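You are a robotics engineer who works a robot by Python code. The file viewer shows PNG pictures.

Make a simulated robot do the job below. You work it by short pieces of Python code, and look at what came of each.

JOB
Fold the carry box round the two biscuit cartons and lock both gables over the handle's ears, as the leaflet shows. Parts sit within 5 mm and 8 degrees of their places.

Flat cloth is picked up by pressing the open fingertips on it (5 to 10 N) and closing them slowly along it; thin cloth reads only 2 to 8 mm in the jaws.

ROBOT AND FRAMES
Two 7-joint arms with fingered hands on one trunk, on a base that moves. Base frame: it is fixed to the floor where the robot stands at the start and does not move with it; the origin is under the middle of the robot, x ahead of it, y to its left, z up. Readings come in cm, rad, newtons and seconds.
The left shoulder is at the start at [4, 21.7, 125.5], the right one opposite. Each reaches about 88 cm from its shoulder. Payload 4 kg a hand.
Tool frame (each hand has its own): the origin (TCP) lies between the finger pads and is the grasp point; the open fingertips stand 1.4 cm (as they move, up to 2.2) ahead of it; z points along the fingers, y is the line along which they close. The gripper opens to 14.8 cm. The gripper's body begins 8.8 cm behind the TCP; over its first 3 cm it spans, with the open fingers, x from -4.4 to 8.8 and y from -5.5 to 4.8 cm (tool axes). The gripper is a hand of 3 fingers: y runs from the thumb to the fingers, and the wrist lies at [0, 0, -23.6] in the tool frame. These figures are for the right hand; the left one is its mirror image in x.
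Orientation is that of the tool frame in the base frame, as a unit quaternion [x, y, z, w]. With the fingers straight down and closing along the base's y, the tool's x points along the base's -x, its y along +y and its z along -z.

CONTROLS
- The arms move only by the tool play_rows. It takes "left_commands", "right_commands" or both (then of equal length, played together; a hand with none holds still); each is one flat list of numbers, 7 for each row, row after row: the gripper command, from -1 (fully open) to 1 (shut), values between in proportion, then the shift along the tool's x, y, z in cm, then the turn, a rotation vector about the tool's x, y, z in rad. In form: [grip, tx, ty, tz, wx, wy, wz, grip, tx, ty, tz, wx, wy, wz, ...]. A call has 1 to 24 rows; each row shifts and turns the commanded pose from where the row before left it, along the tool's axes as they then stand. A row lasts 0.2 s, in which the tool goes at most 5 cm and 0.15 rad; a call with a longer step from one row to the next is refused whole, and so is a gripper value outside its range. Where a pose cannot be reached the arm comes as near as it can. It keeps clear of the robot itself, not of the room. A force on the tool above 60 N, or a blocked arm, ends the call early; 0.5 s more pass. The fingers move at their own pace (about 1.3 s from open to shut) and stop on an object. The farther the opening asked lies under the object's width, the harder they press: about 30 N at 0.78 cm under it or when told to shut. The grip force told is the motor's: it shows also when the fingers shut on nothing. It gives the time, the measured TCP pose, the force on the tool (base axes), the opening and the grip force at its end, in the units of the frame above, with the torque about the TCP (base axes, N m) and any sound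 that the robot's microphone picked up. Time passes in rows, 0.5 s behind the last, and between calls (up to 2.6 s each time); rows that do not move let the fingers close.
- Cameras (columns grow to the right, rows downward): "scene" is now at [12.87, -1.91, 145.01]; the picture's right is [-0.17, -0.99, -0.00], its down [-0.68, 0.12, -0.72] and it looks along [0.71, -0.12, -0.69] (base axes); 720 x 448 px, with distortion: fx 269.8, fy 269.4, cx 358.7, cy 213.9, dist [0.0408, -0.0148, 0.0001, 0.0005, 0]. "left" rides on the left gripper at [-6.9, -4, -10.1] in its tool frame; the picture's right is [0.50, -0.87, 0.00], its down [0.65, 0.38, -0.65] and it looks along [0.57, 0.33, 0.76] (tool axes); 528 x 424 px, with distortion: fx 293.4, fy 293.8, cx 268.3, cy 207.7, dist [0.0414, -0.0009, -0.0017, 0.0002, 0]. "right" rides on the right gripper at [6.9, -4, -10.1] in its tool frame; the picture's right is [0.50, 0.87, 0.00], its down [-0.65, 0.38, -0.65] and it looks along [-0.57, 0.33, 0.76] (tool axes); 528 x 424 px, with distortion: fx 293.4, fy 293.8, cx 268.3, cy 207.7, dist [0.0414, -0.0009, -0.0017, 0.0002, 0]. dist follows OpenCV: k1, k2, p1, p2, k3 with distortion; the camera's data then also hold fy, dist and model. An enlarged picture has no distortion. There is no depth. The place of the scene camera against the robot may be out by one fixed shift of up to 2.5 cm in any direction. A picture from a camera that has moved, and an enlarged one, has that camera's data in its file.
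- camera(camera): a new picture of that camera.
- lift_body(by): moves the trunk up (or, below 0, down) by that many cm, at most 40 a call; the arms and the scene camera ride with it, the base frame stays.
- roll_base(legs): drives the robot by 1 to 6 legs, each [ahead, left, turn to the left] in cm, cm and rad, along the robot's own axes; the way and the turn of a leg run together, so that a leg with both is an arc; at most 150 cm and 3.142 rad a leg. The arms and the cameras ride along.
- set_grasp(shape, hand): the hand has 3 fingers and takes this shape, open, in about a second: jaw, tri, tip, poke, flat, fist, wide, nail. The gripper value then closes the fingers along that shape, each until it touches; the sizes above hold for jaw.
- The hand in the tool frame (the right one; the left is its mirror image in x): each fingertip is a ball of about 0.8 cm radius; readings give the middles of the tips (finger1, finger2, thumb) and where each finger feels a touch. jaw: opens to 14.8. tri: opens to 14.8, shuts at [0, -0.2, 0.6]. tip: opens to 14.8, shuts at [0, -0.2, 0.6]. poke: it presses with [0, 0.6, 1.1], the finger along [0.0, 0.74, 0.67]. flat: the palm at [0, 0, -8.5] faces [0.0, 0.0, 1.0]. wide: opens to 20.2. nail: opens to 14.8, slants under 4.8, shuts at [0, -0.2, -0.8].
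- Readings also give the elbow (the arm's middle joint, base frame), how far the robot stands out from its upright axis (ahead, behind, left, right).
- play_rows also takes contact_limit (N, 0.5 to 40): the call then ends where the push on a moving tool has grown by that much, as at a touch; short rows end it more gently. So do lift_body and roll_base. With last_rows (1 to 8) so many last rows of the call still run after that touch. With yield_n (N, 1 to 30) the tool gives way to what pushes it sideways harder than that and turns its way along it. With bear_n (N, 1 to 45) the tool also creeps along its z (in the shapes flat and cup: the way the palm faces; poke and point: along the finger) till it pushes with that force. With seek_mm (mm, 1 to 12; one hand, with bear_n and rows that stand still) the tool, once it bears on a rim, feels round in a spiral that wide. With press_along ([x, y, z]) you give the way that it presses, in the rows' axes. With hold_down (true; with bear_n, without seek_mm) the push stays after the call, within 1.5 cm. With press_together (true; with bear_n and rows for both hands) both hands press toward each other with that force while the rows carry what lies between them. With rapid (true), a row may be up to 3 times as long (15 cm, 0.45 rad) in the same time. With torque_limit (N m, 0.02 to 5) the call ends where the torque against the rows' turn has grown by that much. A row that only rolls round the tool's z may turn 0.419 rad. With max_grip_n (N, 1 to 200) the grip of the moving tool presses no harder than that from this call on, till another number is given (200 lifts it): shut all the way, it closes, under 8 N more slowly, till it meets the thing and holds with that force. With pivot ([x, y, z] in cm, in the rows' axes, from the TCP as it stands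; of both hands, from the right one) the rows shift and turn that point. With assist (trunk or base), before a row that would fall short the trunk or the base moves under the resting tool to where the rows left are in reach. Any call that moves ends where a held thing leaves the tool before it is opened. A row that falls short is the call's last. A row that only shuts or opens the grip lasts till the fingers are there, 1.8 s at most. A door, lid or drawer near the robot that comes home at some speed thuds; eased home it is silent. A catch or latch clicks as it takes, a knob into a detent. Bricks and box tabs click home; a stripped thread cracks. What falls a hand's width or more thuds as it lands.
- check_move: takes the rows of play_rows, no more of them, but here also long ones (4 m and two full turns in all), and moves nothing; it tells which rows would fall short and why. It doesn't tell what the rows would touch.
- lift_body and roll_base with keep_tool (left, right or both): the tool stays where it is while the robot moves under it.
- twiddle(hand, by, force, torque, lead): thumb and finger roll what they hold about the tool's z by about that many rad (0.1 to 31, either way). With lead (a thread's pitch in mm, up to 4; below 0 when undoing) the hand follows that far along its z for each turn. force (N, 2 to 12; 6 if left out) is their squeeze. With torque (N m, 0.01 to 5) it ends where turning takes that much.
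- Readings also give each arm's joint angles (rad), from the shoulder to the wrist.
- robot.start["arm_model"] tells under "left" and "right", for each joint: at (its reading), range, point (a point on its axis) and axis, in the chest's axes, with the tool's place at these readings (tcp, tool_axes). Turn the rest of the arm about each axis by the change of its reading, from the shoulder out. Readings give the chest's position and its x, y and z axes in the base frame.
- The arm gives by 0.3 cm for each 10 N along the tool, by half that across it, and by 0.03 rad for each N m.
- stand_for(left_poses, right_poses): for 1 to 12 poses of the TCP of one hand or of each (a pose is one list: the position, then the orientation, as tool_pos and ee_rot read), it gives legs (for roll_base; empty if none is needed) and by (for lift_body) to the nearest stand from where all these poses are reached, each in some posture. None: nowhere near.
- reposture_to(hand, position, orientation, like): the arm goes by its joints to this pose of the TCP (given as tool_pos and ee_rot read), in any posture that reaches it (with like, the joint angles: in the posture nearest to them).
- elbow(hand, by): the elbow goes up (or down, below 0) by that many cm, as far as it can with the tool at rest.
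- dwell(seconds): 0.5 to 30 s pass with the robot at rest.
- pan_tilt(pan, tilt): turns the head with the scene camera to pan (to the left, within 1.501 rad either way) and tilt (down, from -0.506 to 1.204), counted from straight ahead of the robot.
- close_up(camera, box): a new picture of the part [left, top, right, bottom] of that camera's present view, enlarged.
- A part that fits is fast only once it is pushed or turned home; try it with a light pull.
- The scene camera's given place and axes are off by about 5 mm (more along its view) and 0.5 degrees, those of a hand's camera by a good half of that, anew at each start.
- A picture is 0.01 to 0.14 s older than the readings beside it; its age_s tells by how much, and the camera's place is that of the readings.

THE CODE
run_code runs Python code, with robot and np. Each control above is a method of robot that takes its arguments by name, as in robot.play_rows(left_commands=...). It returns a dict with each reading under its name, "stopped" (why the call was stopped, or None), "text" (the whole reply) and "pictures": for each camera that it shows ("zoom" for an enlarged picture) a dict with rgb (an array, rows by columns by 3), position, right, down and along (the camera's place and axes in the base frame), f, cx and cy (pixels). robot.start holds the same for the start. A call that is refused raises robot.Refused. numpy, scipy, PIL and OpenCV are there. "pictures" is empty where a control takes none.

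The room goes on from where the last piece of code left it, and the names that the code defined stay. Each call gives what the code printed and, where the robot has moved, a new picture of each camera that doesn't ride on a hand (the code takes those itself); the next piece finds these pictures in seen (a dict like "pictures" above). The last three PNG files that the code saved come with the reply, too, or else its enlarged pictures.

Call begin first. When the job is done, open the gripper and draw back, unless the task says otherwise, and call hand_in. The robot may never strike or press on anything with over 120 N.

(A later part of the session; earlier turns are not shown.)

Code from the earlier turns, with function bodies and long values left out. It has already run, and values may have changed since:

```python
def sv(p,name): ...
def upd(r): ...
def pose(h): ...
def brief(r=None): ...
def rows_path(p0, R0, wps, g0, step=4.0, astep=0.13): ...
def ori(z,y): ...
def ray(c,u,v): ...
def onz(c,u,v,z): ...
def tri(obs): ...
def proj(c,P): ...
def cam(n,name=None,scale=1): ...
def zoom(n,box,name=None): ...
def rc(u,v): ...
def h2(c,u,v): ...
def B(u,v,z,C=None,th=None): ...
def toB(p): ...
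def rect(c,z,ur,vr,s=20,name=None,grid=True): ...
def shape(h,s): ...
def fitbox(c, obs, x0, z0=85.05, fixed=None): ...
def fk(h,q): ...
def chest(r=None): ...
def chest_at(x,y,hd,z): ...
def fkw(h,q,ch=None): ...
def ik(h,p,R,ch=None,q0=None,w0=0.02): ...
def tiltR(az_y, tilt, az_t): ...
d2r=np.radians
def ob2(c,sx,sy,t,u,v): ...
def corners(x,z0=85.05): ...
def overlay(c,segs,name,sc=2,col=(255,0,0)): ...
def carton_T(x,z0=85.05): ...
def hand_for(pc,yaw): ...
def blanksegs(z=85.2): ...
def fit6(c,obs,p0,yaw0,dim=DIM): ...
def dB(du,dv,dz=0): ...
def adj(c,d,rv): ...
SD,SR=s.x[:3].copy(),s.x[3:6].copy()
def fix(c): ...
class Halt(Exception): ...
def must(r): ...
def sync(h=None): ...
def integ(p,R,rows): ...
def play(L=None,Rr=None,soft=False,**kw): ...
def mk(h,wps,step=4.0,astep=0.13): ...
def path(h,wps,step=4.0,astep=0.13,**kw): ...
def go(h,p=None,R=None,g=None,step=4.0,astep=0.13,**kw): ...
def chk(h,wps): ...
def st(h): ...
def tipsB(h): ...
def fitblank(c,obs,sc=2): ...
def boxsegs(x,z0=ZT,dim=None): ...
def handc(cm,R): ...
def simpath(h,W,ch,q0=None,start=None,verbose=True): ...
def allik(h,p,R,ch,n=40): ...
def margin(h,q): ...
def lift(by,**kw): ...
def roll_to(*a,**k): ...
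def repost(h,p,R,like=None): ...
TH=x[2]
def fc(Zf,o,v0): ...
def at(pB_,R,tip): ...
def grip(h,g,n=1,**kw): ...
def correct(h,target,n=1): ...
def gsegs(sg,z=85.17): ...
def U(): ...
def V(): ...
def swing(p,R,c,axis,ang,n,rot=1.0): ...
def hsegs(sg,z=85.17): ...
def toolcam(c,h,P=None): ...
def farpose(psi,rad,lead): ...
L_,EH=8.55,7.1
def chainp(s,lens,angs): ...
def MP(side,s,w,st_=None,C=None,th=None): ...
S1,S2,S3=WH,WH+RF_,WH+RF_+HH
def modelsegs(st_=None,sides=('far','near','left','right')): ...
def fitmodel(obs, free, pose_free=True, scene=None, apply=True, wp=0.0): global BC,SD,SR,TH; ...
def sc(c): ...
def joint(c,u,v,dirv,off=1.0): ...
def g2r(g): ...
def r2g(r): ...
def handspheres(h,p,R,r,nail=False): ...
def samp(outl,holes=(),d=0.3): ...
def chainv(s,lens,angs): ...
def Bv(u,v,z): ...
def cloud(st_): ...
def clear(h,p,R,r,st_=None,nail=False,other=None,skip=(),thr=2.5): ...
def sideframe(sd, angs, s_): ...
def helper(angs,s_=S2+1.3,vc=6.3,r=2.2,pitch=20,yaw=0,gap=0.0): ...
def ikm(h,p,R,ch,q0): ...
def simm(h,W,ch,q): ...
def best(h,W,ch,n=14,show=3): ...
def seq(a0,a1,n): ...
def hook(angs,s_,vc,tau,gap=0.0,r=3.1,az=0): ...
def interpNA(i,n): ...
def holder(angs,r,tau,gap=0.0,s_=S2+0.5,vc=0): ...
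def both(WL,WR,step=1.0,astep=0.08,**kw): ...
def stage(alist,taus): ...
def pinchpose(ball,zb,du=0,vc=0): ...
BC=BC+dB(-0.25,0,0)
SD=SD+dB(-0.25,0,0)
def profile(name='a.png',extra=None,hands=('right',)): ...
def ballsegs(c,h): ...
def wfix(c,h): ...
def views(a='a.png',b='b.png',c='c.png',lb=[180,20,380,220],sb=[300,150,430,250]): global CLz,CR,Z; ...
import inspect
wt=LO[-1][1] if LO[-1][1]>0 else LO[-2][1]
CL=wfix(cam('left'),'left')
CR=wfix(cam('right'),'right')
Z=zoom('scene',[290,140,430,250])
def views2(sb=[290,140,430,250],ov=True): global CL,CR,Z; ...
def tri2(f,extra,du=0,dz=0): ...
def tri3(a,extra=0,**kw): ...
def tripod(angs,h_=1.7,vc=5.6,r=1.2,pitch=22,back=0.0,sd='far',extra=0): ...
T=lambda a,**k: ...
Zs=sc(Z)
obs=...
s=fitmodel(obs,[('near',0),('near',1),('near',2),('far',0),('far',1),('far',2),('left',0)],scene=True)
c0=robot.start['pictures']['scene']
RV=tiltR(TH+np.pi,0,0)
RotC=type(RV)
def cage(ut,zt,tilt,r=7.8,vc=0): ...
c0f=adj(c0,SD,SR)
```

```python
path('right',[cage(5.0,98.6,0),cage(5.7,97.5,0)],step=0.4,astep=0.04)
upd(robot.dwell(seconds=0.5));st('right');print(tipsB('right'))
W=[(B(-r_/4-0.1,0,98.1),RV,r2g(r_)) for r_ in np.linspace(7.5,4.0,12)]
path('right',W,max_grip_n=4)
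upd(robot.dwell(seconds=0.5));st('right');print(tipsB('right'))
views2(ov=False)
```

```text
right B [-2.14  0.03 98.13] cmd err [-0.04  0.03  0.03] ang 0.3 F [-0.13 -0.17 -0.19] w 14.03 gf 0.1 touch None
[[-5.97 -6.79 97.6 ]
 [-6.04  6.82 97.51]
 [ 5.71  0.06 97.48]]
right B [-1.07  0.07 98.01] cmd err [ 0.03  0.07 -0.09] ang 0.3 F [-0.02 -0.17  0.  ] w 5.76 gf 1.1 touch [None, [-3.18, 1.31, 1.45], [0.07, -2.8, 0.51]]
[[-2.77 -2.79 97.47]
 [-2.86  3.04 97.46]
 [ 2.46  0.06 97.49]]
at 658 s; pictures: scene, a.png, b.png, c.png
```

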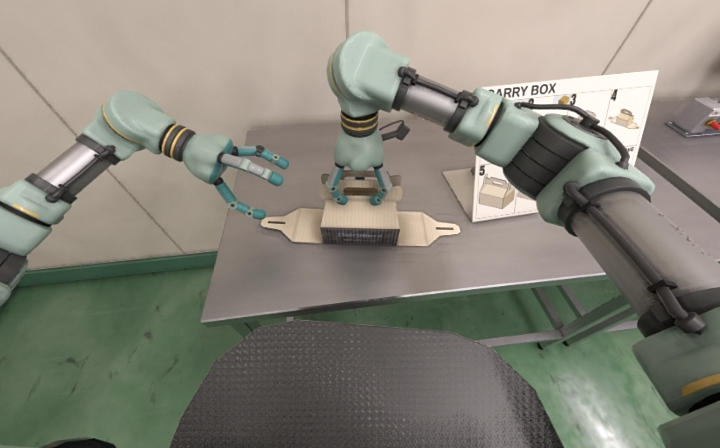

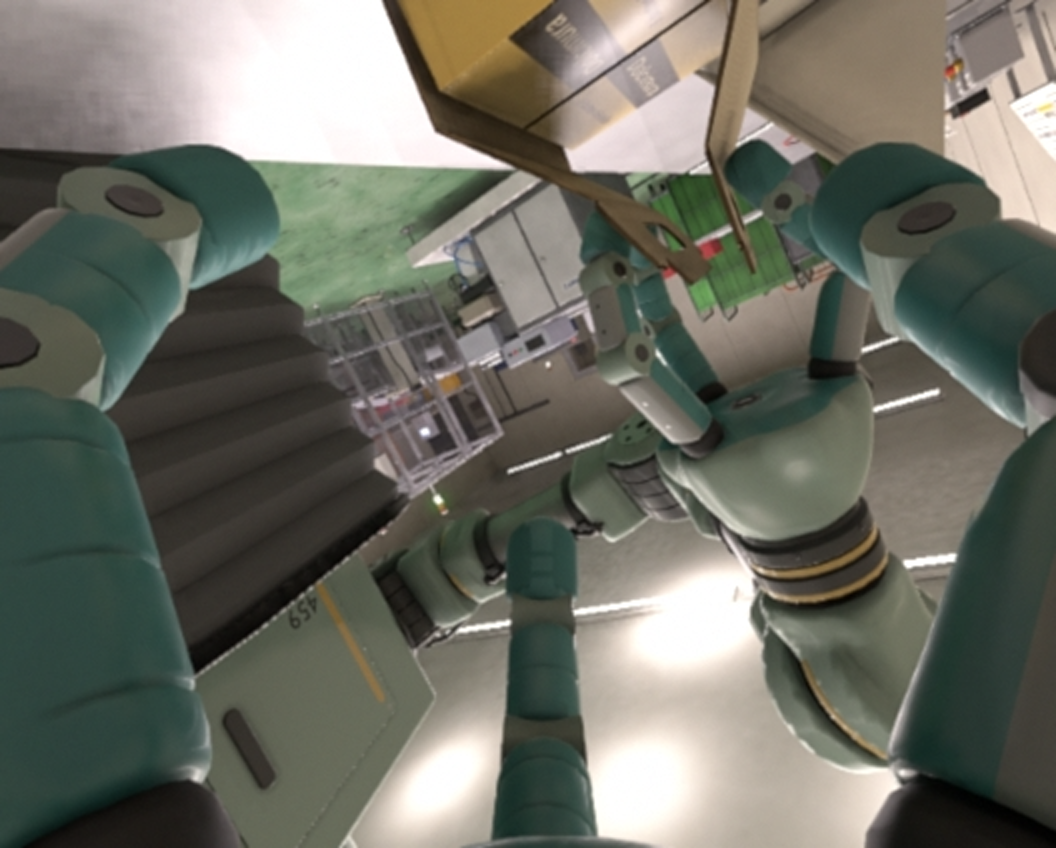

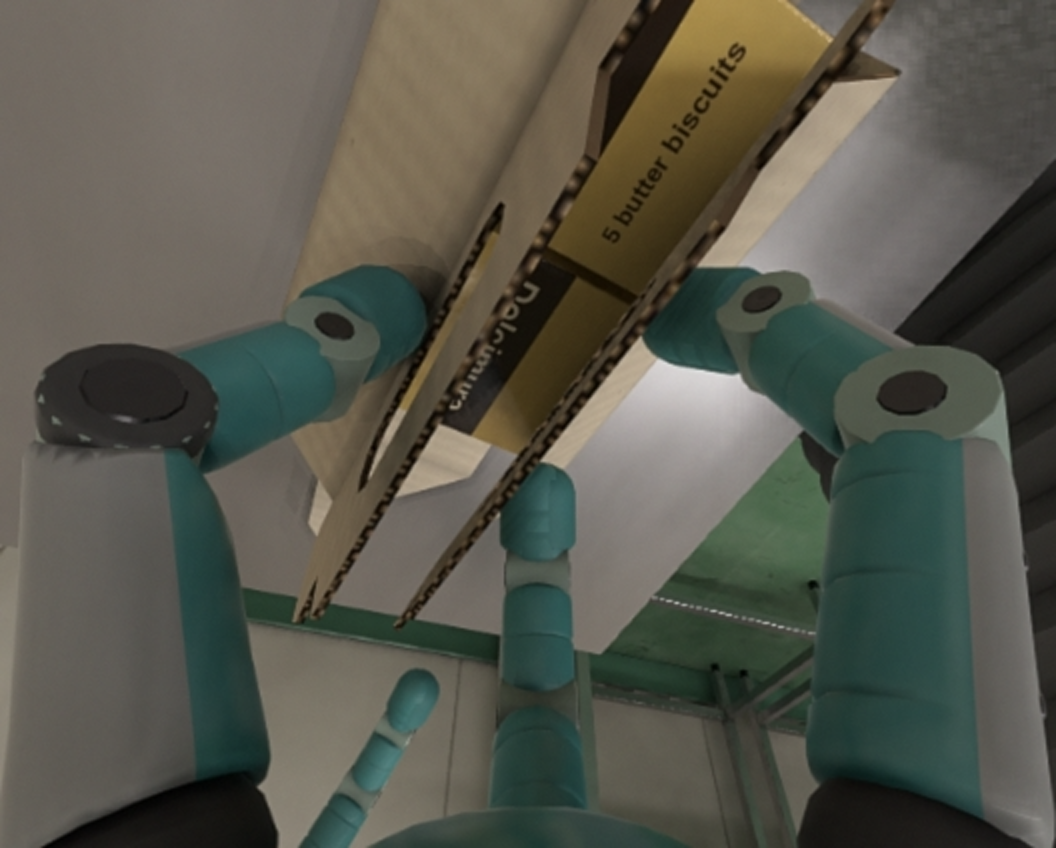

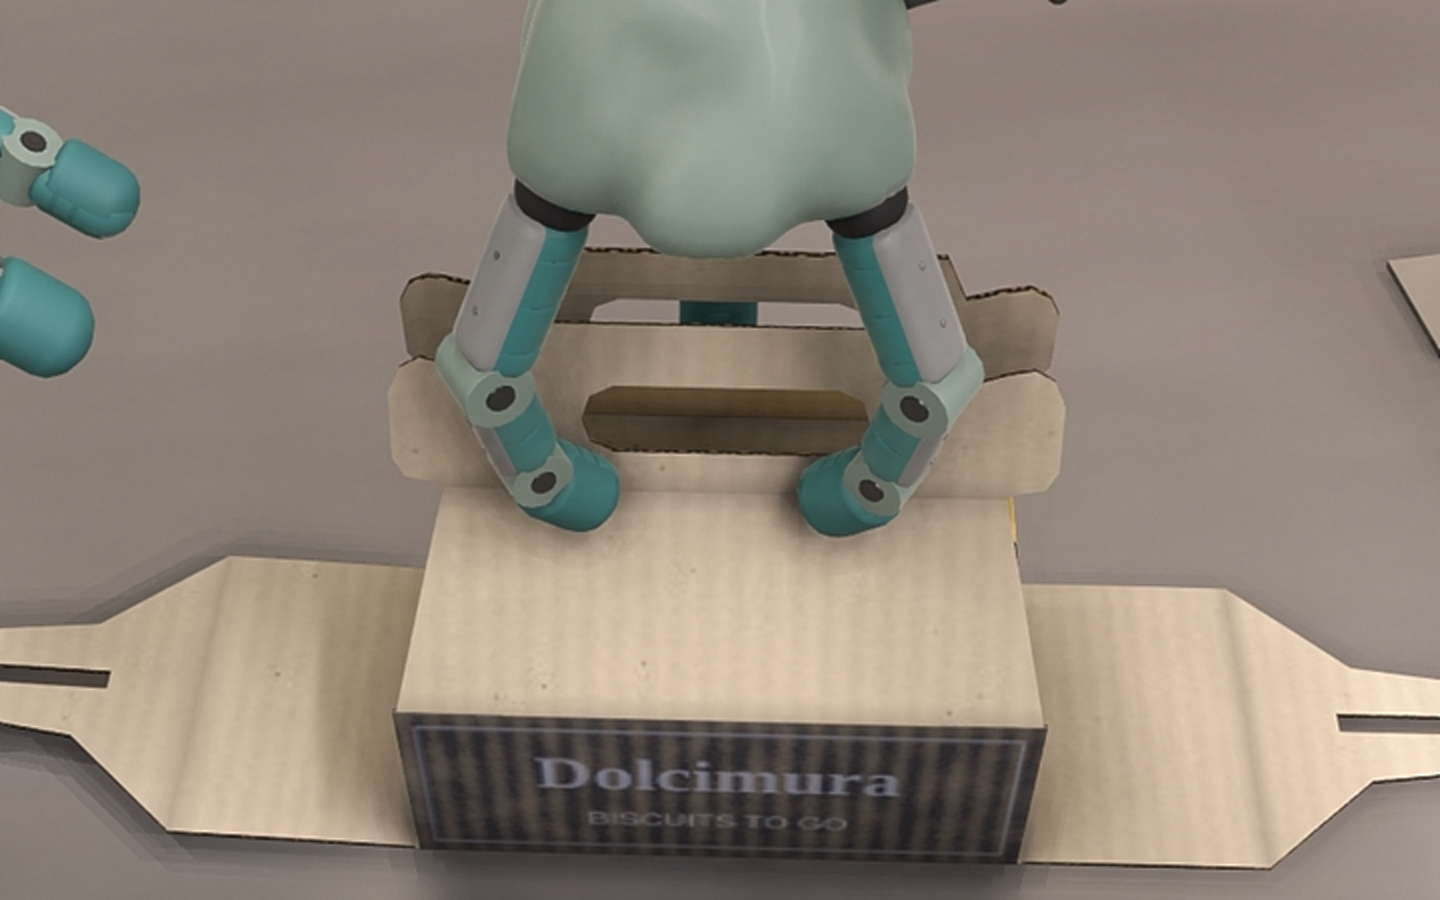

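```python
Zs=sc(Z)
obs=[(Zs,'near',0,8.5,418,849),(Zs,'near',0,-8.5,1021,863),(Zs,'near',S1,8.45,394,712),(Zs,'near',S1,-8.45,1047,727),(Zs,'near',S2,-7.2,1009,498),(Zs,'near',S2,7.2,442,487),(Zs,'near',16.57,-7.75,1037,370),(Zs,'near',16.57,7.75,417,356),
(Zs,'far',S3,-wt,949,257),(Zs,'far',16.12,-6.1,967,300),
(Zs,'left',EH,5.16,228,557),(Zs,'left',EH,-5.16,167,831),(Zs,'right',EH,5.16,1225,588),(Zs,'right',EH,-5.16,1270,867),(Zs,'right',EH+2.68,0.34,1337,714),(Zs,'left',EH+2.68,0.34,110,671),
(CL,'far',S2,7.2,707,150),(CL,'far',S3,wt,753,272),(CL,'near',S3,wt,692,284),(CL,'near',S1,8.45,436,132),(CL,'near',S1,-8.45,570,170),(CL,'near',S2,7.2,596,200),
(CR,'far',S3,-wt,591,158),(CR,'far',S3,wt,316,617),(CR,'near',S3,wt,402,628),(CR,'near',S3,-wt,716,226),(CR,'near',S1,-8.45,900,72),(CR,'far',S1,8.45,287,297)]
s=fitmodel(obs[:-1],[('near',0),('near',1),('near',2),('far',0),('far',1),('far',2),('left',0)],scene=True)
print(np.round(s.fun[:2*len(obs)-2].reshape(-1,2),1).tolist())
for sd in('near','far'): print(sd,[toB(MP(sd,x,0))[[0,2]] for x in (S1,S2,S3)])
print(tipsB('right'));profile('a.png')
CLz=wfix(zoom('left',[200,0,420,180]),'left');overlay(CLz,modelsegs(sides=('far','near')),'b.png')
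```

```text
dpose [-0.4   0.19] -0.02 TH -7.15 {'far': [86.3, 40.1, -32.4], 'near': [86.3, 43.8, -20.0], 'left': [5.3, 0.0], 'right': [0.0, 0.0]} res 3.6 ('scene', array([-0.58,  0.92, -1.29]), array([ 0.09,  1.12, -1.09]))
[[1.5, 0.1], [-1.4, -0.6], [0.3, 1.1], [-0.1, 0.2], [-0.7, -0.9], [-0.2, -0.7], [2.1, -1.9], [-2.5, -0.6], [-0.4, 2.3], [1.1, 0.3], [-0.1, -0.1], [0.4, -0.1], [0.1, 0.9], [0.5, 0.1], [-0.9, 0.1], [0.4, 0.0], [-1.2, -2.7], [-1.7, 1.4], [0.5, 1.2], [-0.1, -1.2], [0.9, 0.7], [0.7, -0.4], [-1.0, -0.7], [-1.4, 3.6], [0.7, -0.4], [0.5, -0.9], [1.9, 1.8]]
near [array([-5.61, 92.12]), array([-1.75, 96.7 ]), array([ -0.2 , 100.94])]
far [array([ 5.61, 92.12]), array([ 2.05, 96.93]), array([  1.73, 101.44])]
[[-2.36 -2.98 97.47]
 [-2.46  2.85 97.46]
 [ 2.86 -0.13 97.49]]
at 658 s; pictures: a.png, b.png
```

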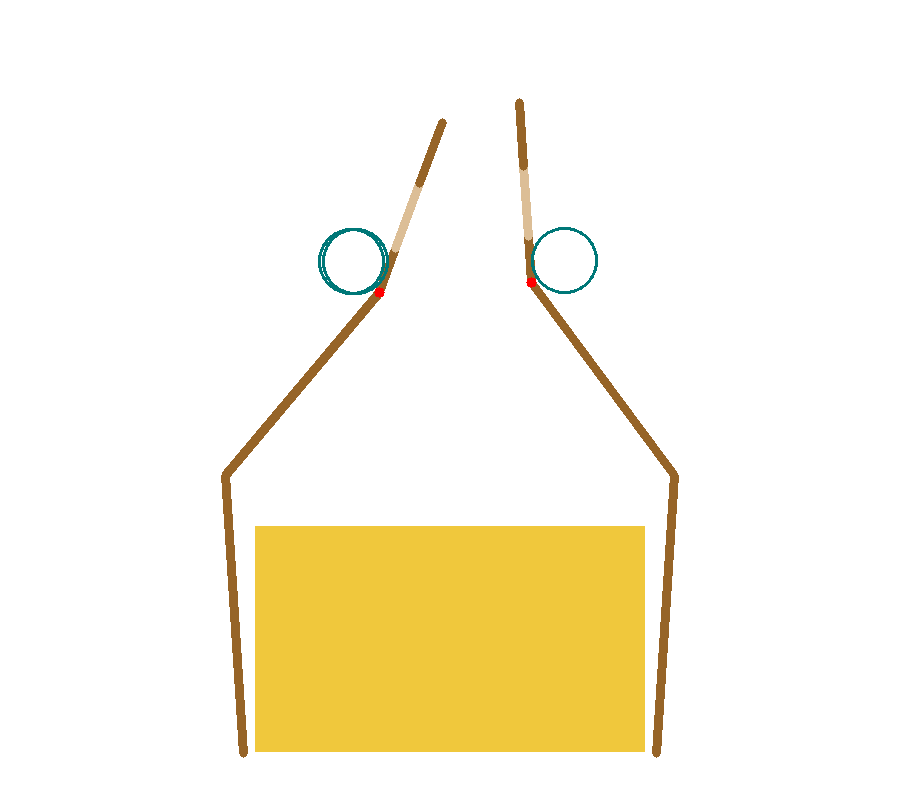

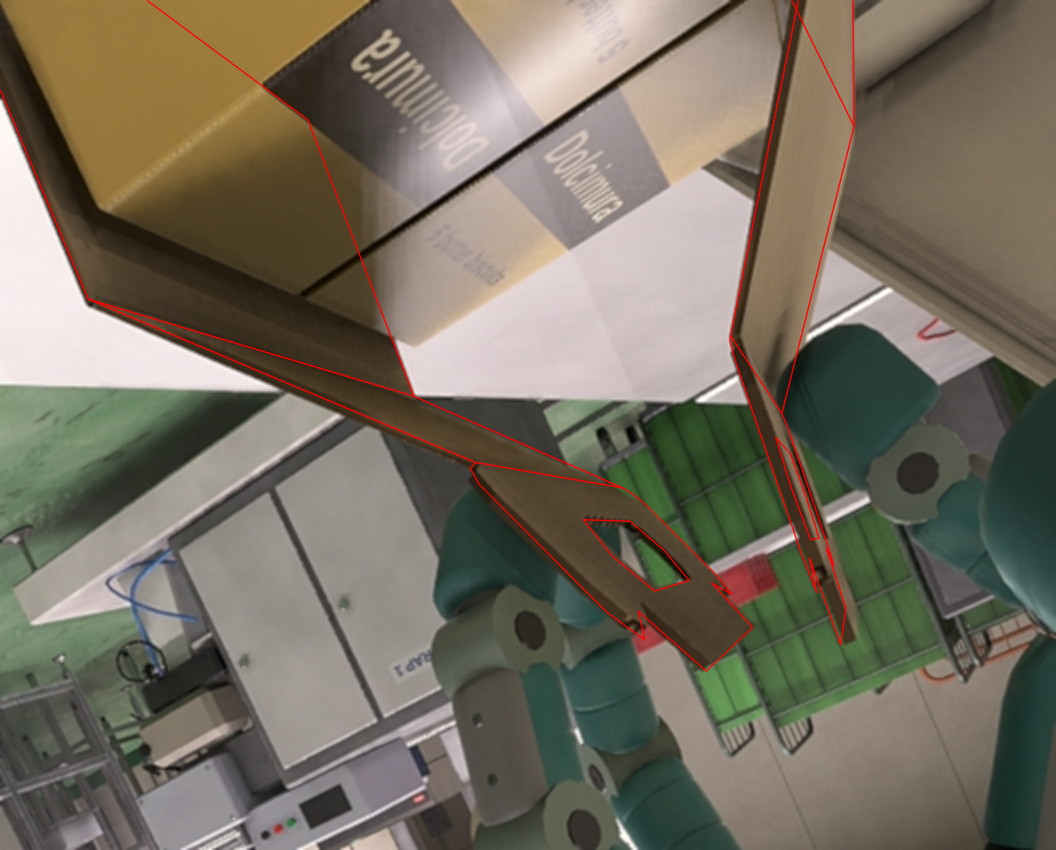

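```python
RV=tiltR(TH+np.pi,0,0)
def RVt(t): return RotC.from_rotvec(V()*d2r(t))*RV
W=[(B(-0.65+0.15*k,0,98.1-0.7*k),RVt(3.5*k),r2g(3.5-1.0*k)) for k in np.linspace(0.1,1,10)]
path('right',W,max_grip_n=6)
upd(robot.dwell(seconds=0.5));st('right');print(tipsB('right'))
def views3(lb=[200,0,420,180],sb=[300,145,420,250],ov=False):
    global CLz,CR,Z
    CLz=wfix(zoom('left',lb),'left');CR=wfix(cam('right'),'right');Z=zoom('scene',sb)
    sg=modelsegs() if ov else []
    overlay(CLz,sg,'a.png');overlay(CR,sg,'b.png');overlay(fix(Z),sg,'c.png')
views3()
```

```text
right B [-0.56 -0.13 97.4 ] cmd err [-0.06 -0.13  0.  ] ang 0.2 F [0.48 0.15 0.93] w 3.08 gf 1.1 touch [None, [-1.76, 0.45, 1.31], [-0.08, -1.63, 0.88]]
[[-1.7  -2.03 96.91]
 [-1.69  1.56 97.01]
 [ 1.53 -0.11 96.73]]
at 661 s; pictures: scene, a.png, b.png, c.png
```

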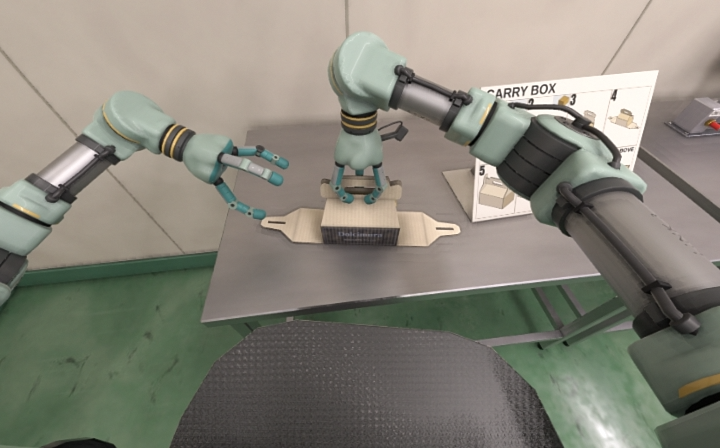

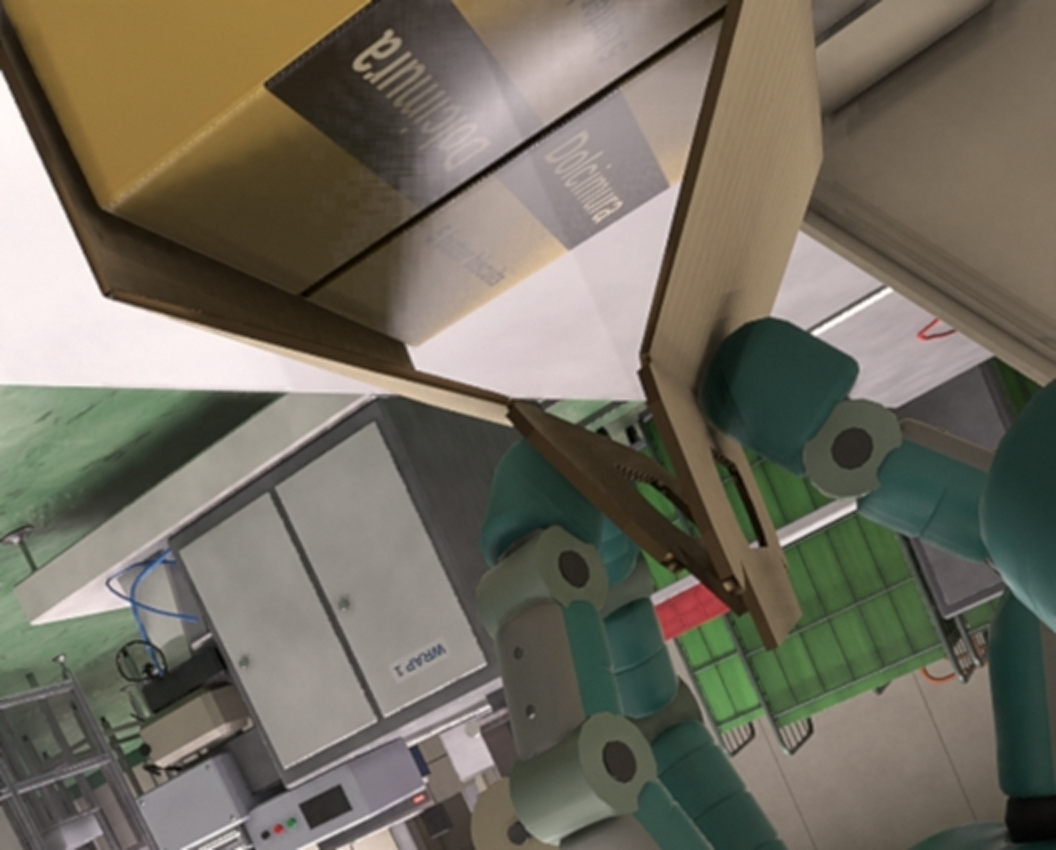

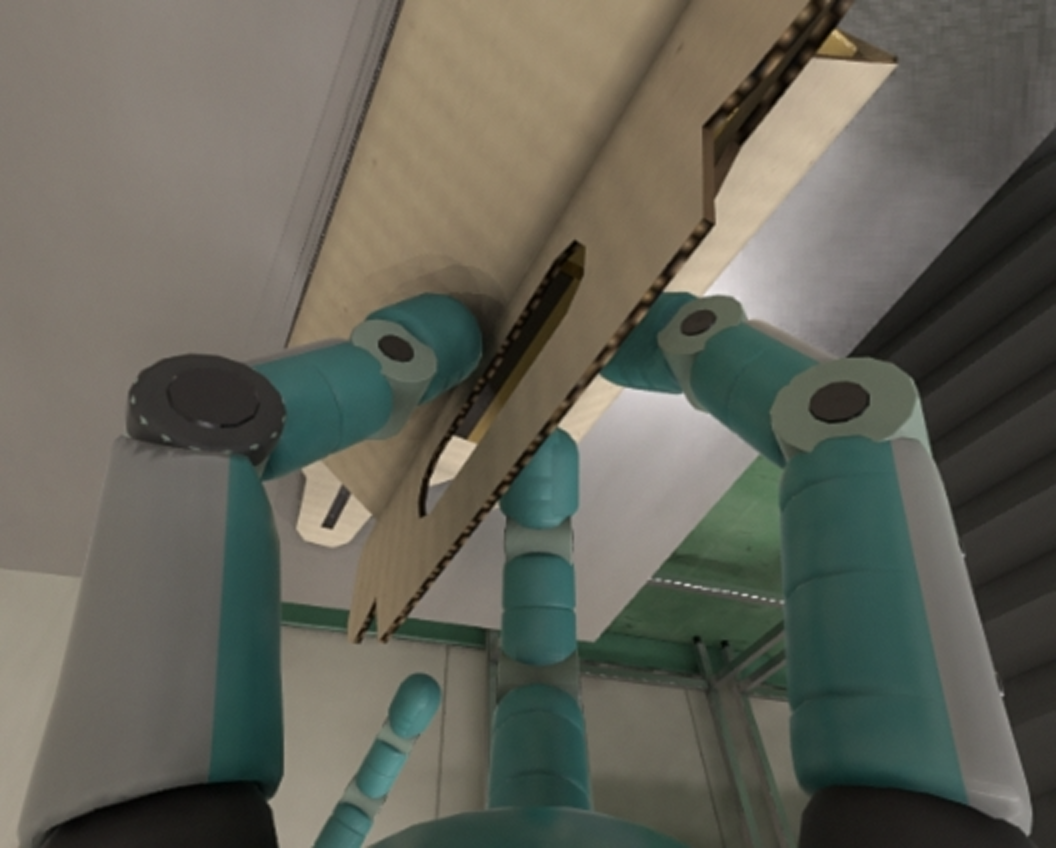

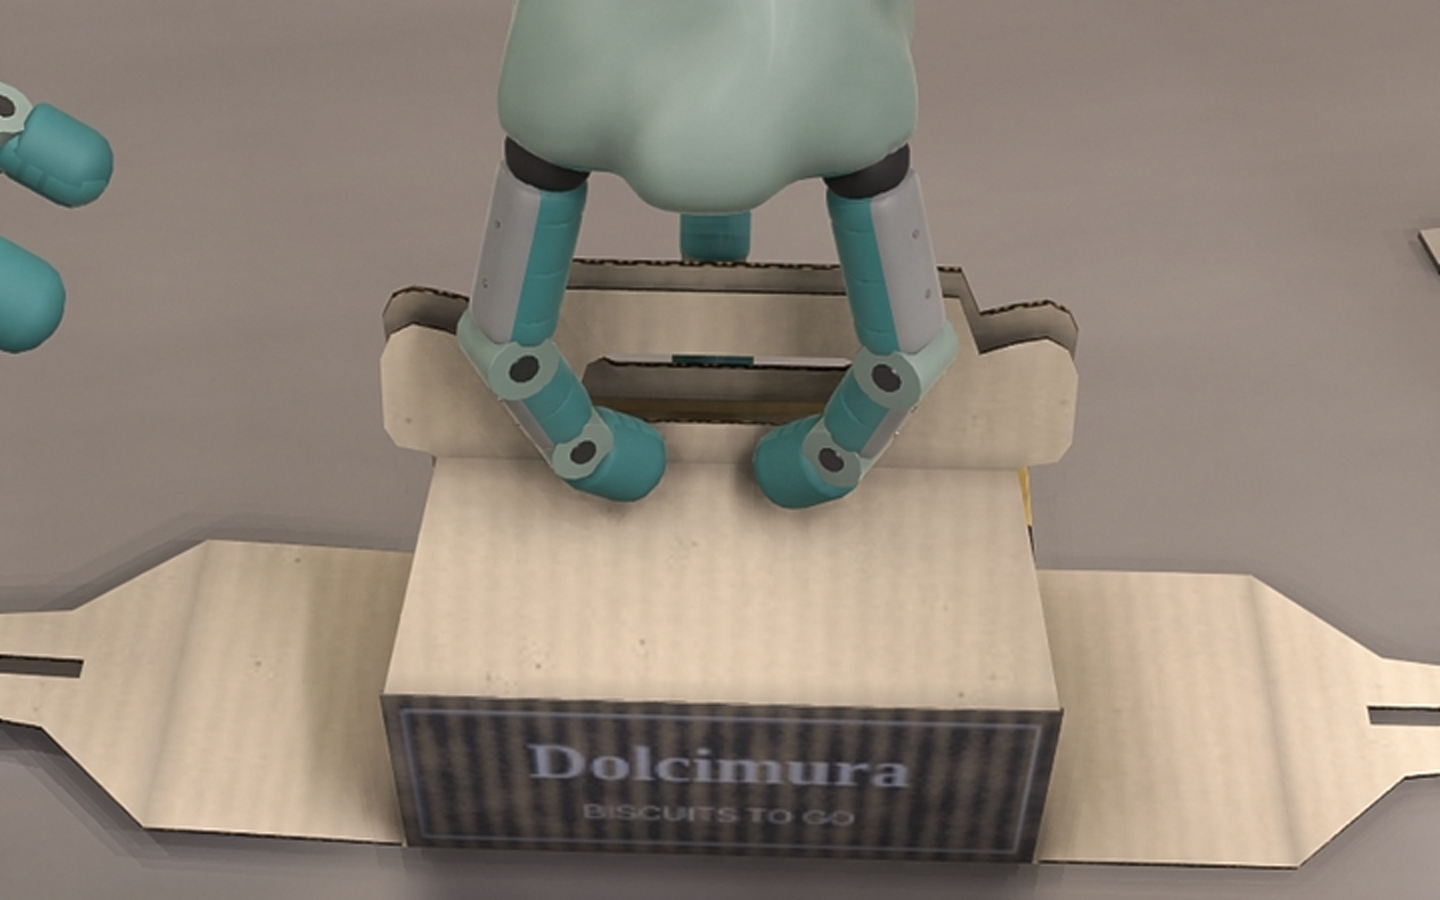

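```python
def onv(c,px,py,v):
    _,x,y=h2(c,px,py)
    # ray-plane v=const
    a=onz(c,x,y,90.0);o=np.array(c['position']);d=a-o
    t=(B(0,v,0)-o)@V()/(d@V());return toB(o+t*d)[[0,2]]
for n_,px,py,v in[('near S1',106,295,8.45),('near S2',512,400,7.2),('far S2',649,359,7.2),('near tip',741,612,5.45),('far tip',772,648,5.45),('near hump',672,563,7.75),('far hump',730,586,7.75),('near S1 r',412,370,-8.45),('far S1 r',822,155,-8.45)]:
    print(n_,onv(CLz,px,py,v))
print(tipsB('right'))
```

```text
near S1 [-5.33 92.22]
near S2 [-0.92 96.2 ]
far S2 [ 0.98 96.67]
near tip [  0.62 100.36]
far tip [  0.82 101.06]
near hump [ 0.24 99.3 ]
far hump [ 0.81 99.94]
near S1 r [-5.38 91.56]
far S1 r [ 4.82 92.3 ]
[[-1.7  -2.03 96.91]
 [-1.69  1.56 97.01]
 [ 1.53 -0.11 96.73]]
at 661 s; pictures: none, as the robot has not moved
```

```python
W=[(B(-0.5+0.05*k,0,97.4-0.2*k),RVt(3.5+5.5*k),r2g(2.5)) for k in np.linspace(0.25,1,4)]
W+=[(B(-0.45+0.2*k,0,97.2-0.5*k),RVt(9-3*k),r2g(2.5-1.2*k)) for k in np.linspace(0.1,1,10)]
path('right',W,max_grip_n=7)
upd(robot.dwell(seconds=1.0));st('right');print(tipsB('right'))
views3()
```

```text
right B [-0.14 -0.04 96.77] cmd err [ 0.11 -0.04  0.07] ang 0.4 F [0.24 0.78 5.08] w 2.44 gf 5.0 touch [[1.2, 0.18, 1.12], [-1.23, 0.25, 1.09], [0.03, -1.63, 1.18]]
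[[-0.86 -1.27 96.55]
 [-0.84  1.06 96.56]
 [ 1.5  -0.1  96.24]]
at 666 s; pictures: scene, a.png, b.png, c.png
```

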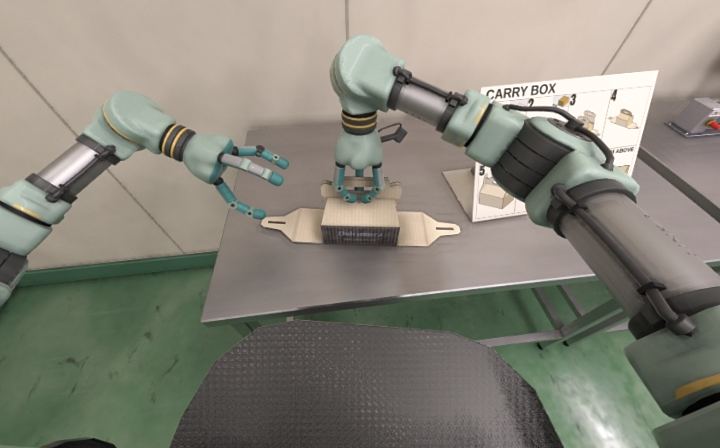

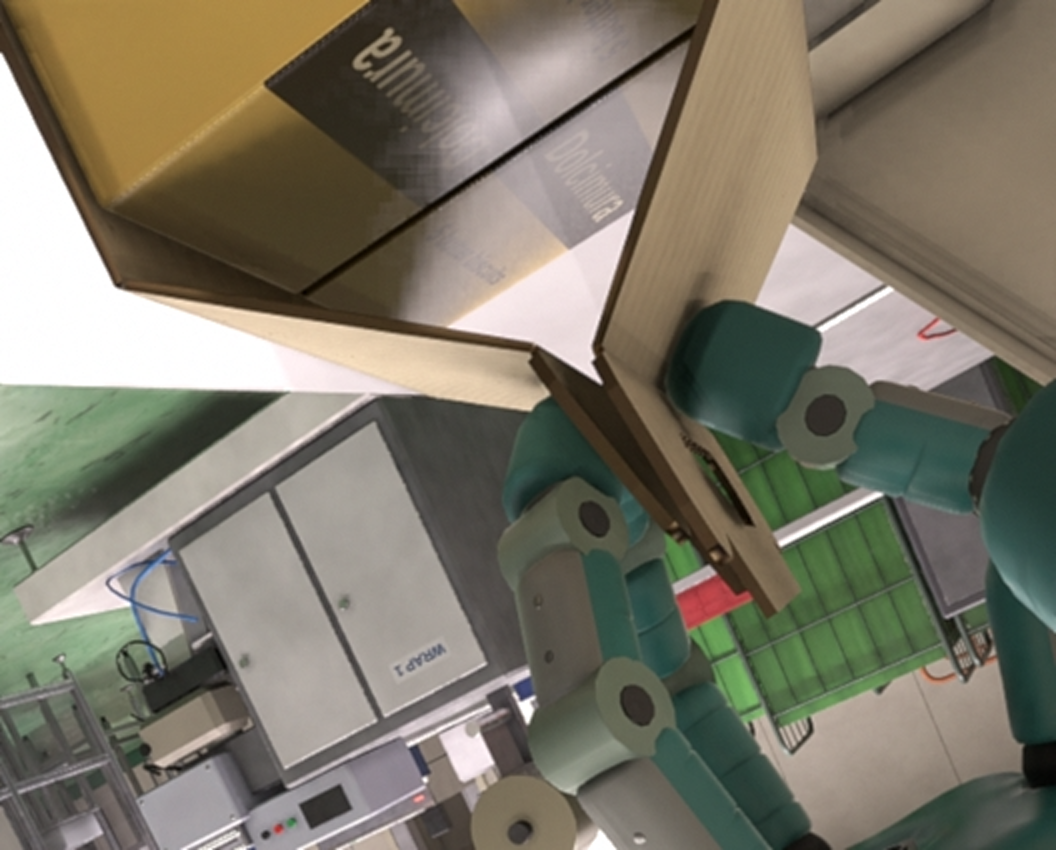

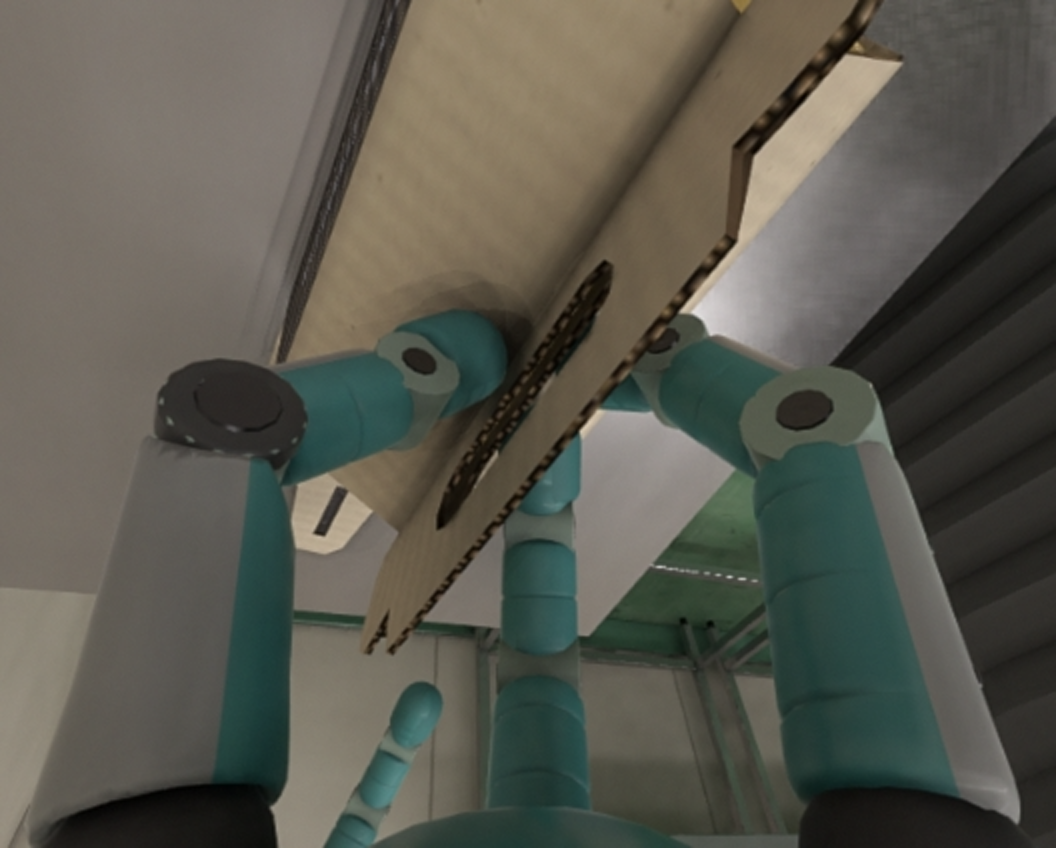

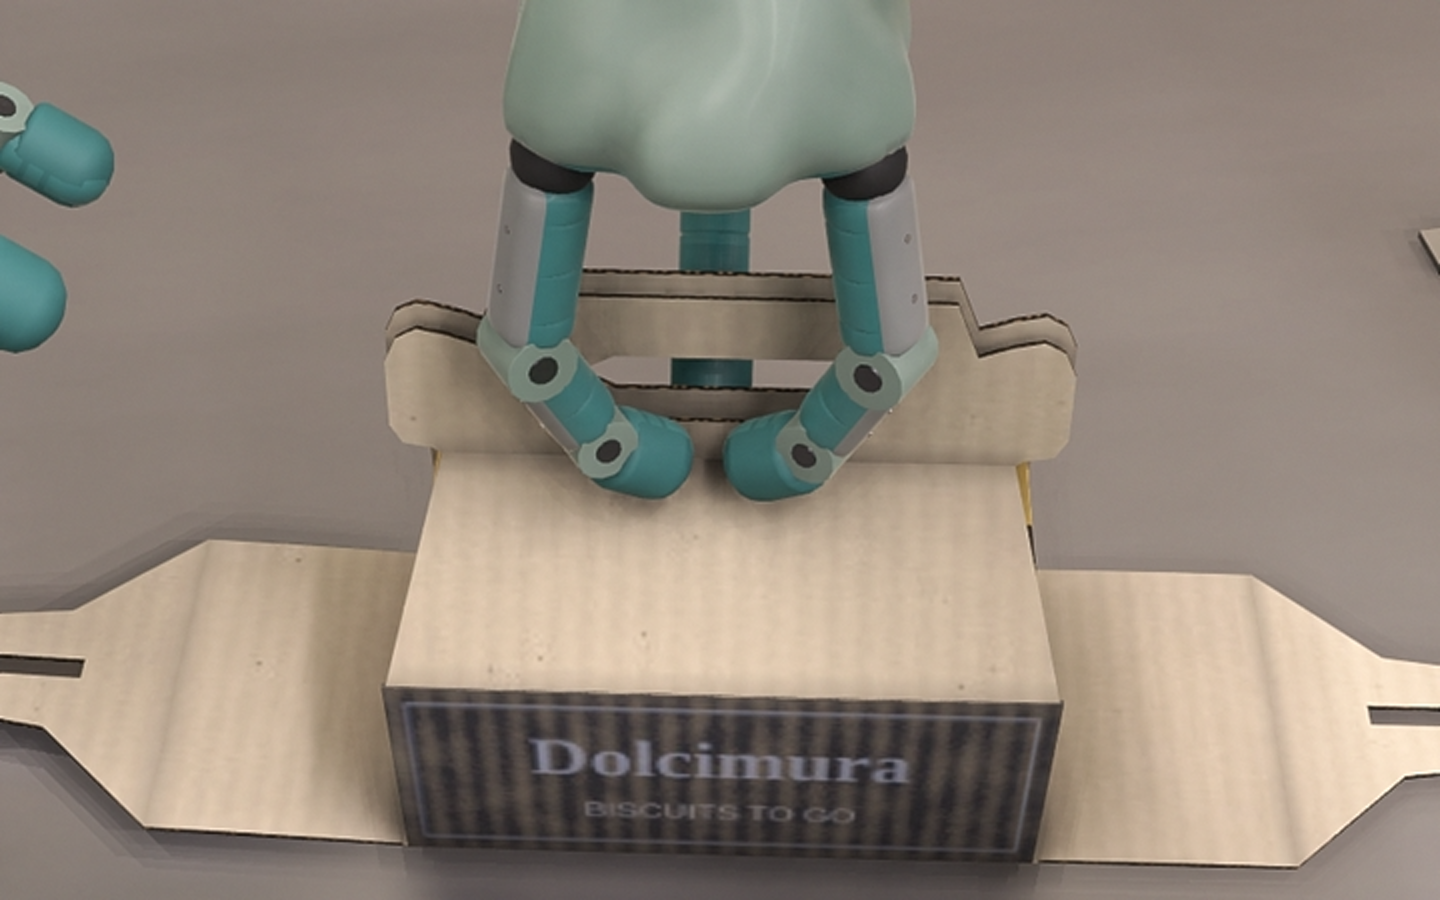

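```python
for n_,px,py,v in[('near S1',118,287,8.45),('near S2',535,346,7.2),('far S2',600,347,7.2),('near tip',738,595,5.45),('far tip',768,616,5.45),('near hump',675,535,7.75),('far hump',715,556,7.75),('far S1 r',818,157,-8.45)]:
    print(n_,onv(CLz,px,py,v))
go('right',B(-0.45,0,96.72),RVt(7),g=1.0,step=0.05,max_grip_n=14)
for i in range(3):
    upd(robot.dwell(seconds=1.0));st('right')
print(tipsB('right'))
views3()
```

```text
near S1 [-5.12 92.24]
near S2 [-0.34 95.74]
far S2 [ 0.45 96.21]
near tip [  0.66 100.12]
far tip [  0.93 100.61]
near hump [ 0.41 98.99]
far hump [ 0.78 99.5 ]
far S1 r [ 4.72 92.31]
right B [-0.19 -0.04 96.77] cmd err [ 0.26 -0.04  0.05] ang 0.5 F [ 0.57 -0.81  3.96] w 2.44 gf 4.7 touch [[1.29, 0.09, 0.99], [-1.16, 0.16, 0.97], [0.1, -1.63, 1.28]]
right B [-0.19 -0.04 96.77] cmd err [ 0.26 -0.04  0.05] ang 0.5 F [ 0.53 -0.46  3.97] w 2.44 gf 4.7 touch [[1.13, 0.06, 0.99], [-1.19, 0.14, 1.04], [0.11, -1.73, 1.19]]
right B [-0.19 -0.03 96.77] cmd err [ 0.26 -0.03  0.05] ang 0.5 F [ 0.68 -0.35  3.74] w 2.44 gf 5.8 touch [[1.19, 0.2, 1.03], [-1.2, 0.11, 1.0], [0.14, -1.62, 1.21]]
[[-0.93 -1.25 96.56]
 [-0.9   1.08 96.55]
 [ 1.29 -0.06 96.19]]
at 670 s; pictures: scene, a.png, b.png, c.png
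```

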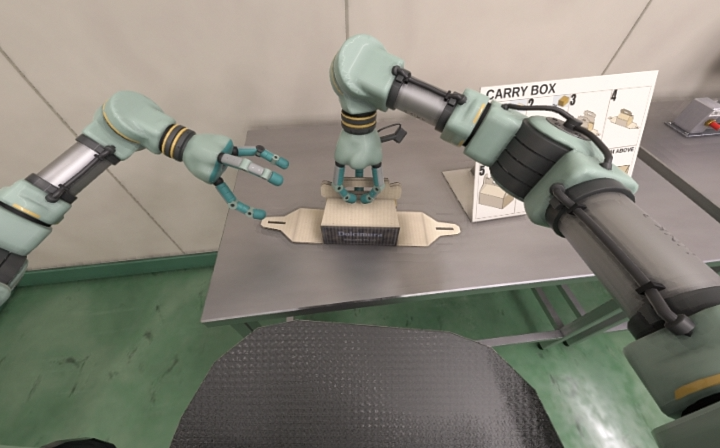

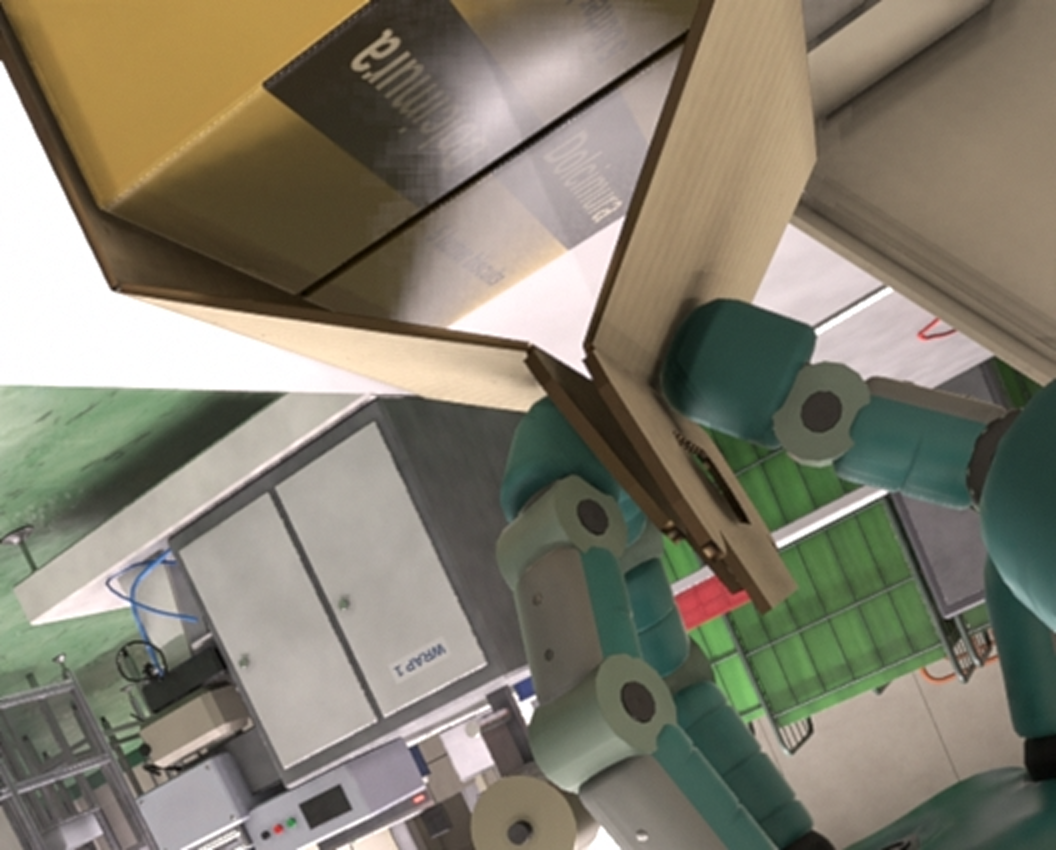

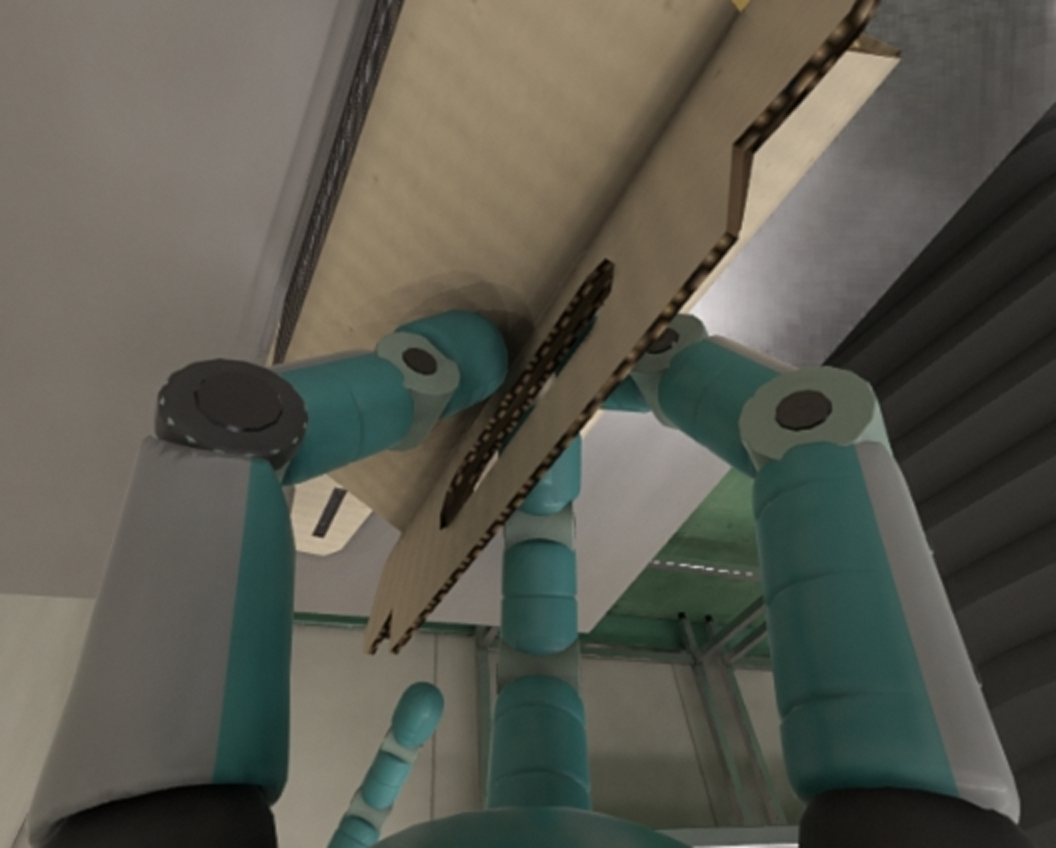

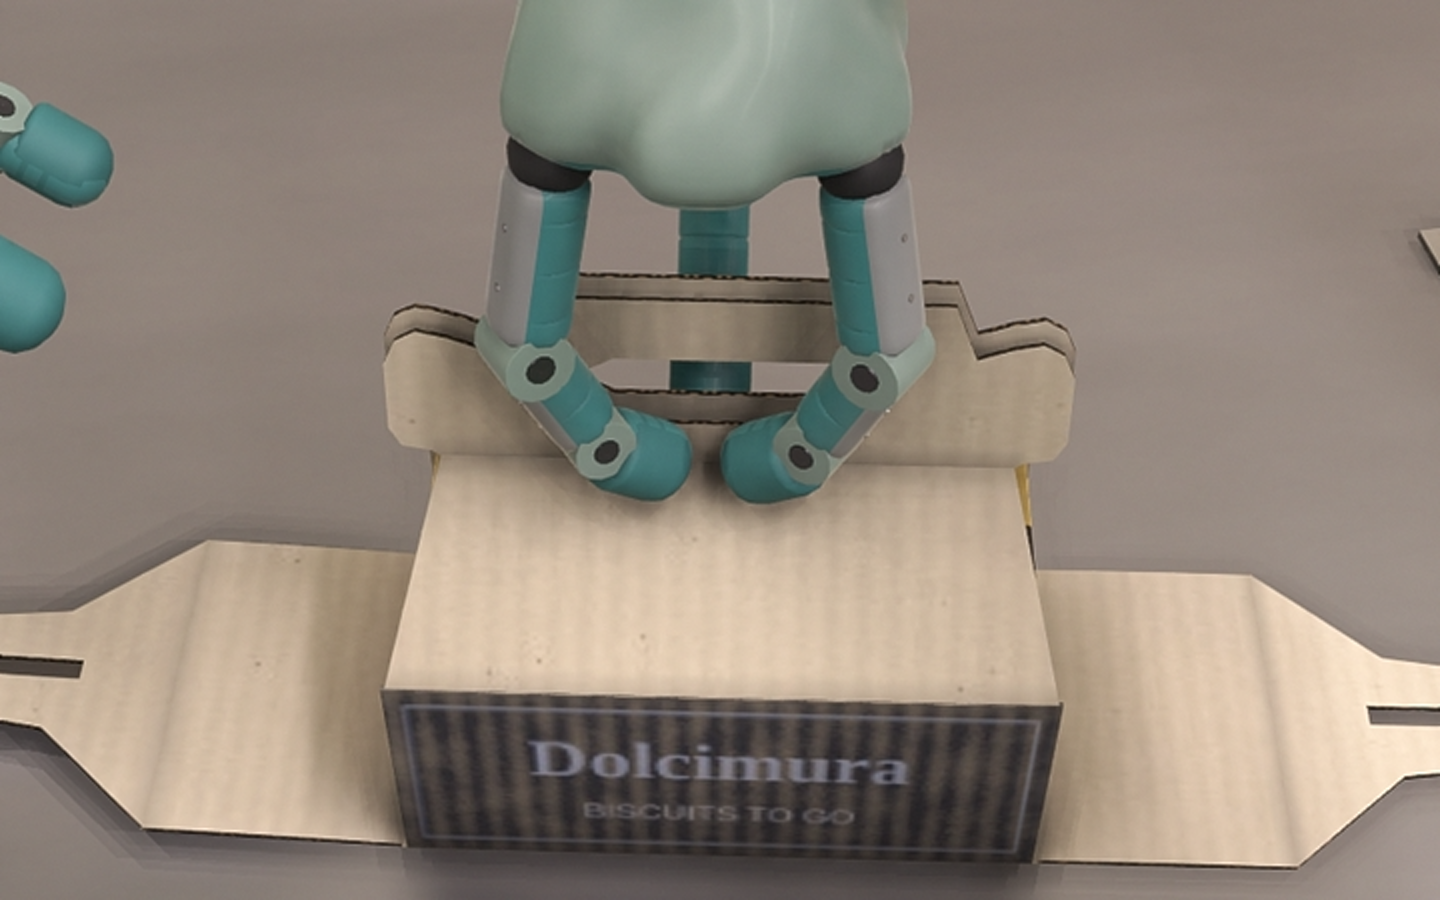

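```python
for i in range(3):
    upd(robot.dwell(seconds=1.0));st('right')
print(tipsB('right'))
views3()
```

```text
right B [-0.19 -0.03 96.77] cmd err [ 0.26 -0.03  0.05] ang 0.5 F [ 0.4  -0.33  3.98] w 2.44 gf 5.2 touch [[1.22, 0.1, 0.98], [-1.22, 0.1, 1.04], [0.07, -1.68, 1.19]]
right B [-0.19 -0.03 96.77] cmd err [ 0.26 -0.03  0.05] ang 0.5 F [ 0.49 -0.4   4.06] w 2.44 gf 4.7 touch [[1.22, 0.13, 0.93], [-1.2, 0.11, 0.99], [0.07, -1.62, 1.19]]
right B [-0.2  -0.03 96.77] cmd err [ 0.25 -0.03  0.05] ang 0.5 F [ 0.26 -0.3   4.16] w 2.44 gf 5.3 touch [[1.14, 0.1, 0.93], [-1.17, 0.14, 0.93], [0.13, -1.68, 1.18]]
[[-0.94 -1.25 96.56]
 [-0.91  1.08 96.55]
 [ 1.28 -0.06 96.19]]
at 673 s; pictures: scene, a.png, b.png, c.png
```

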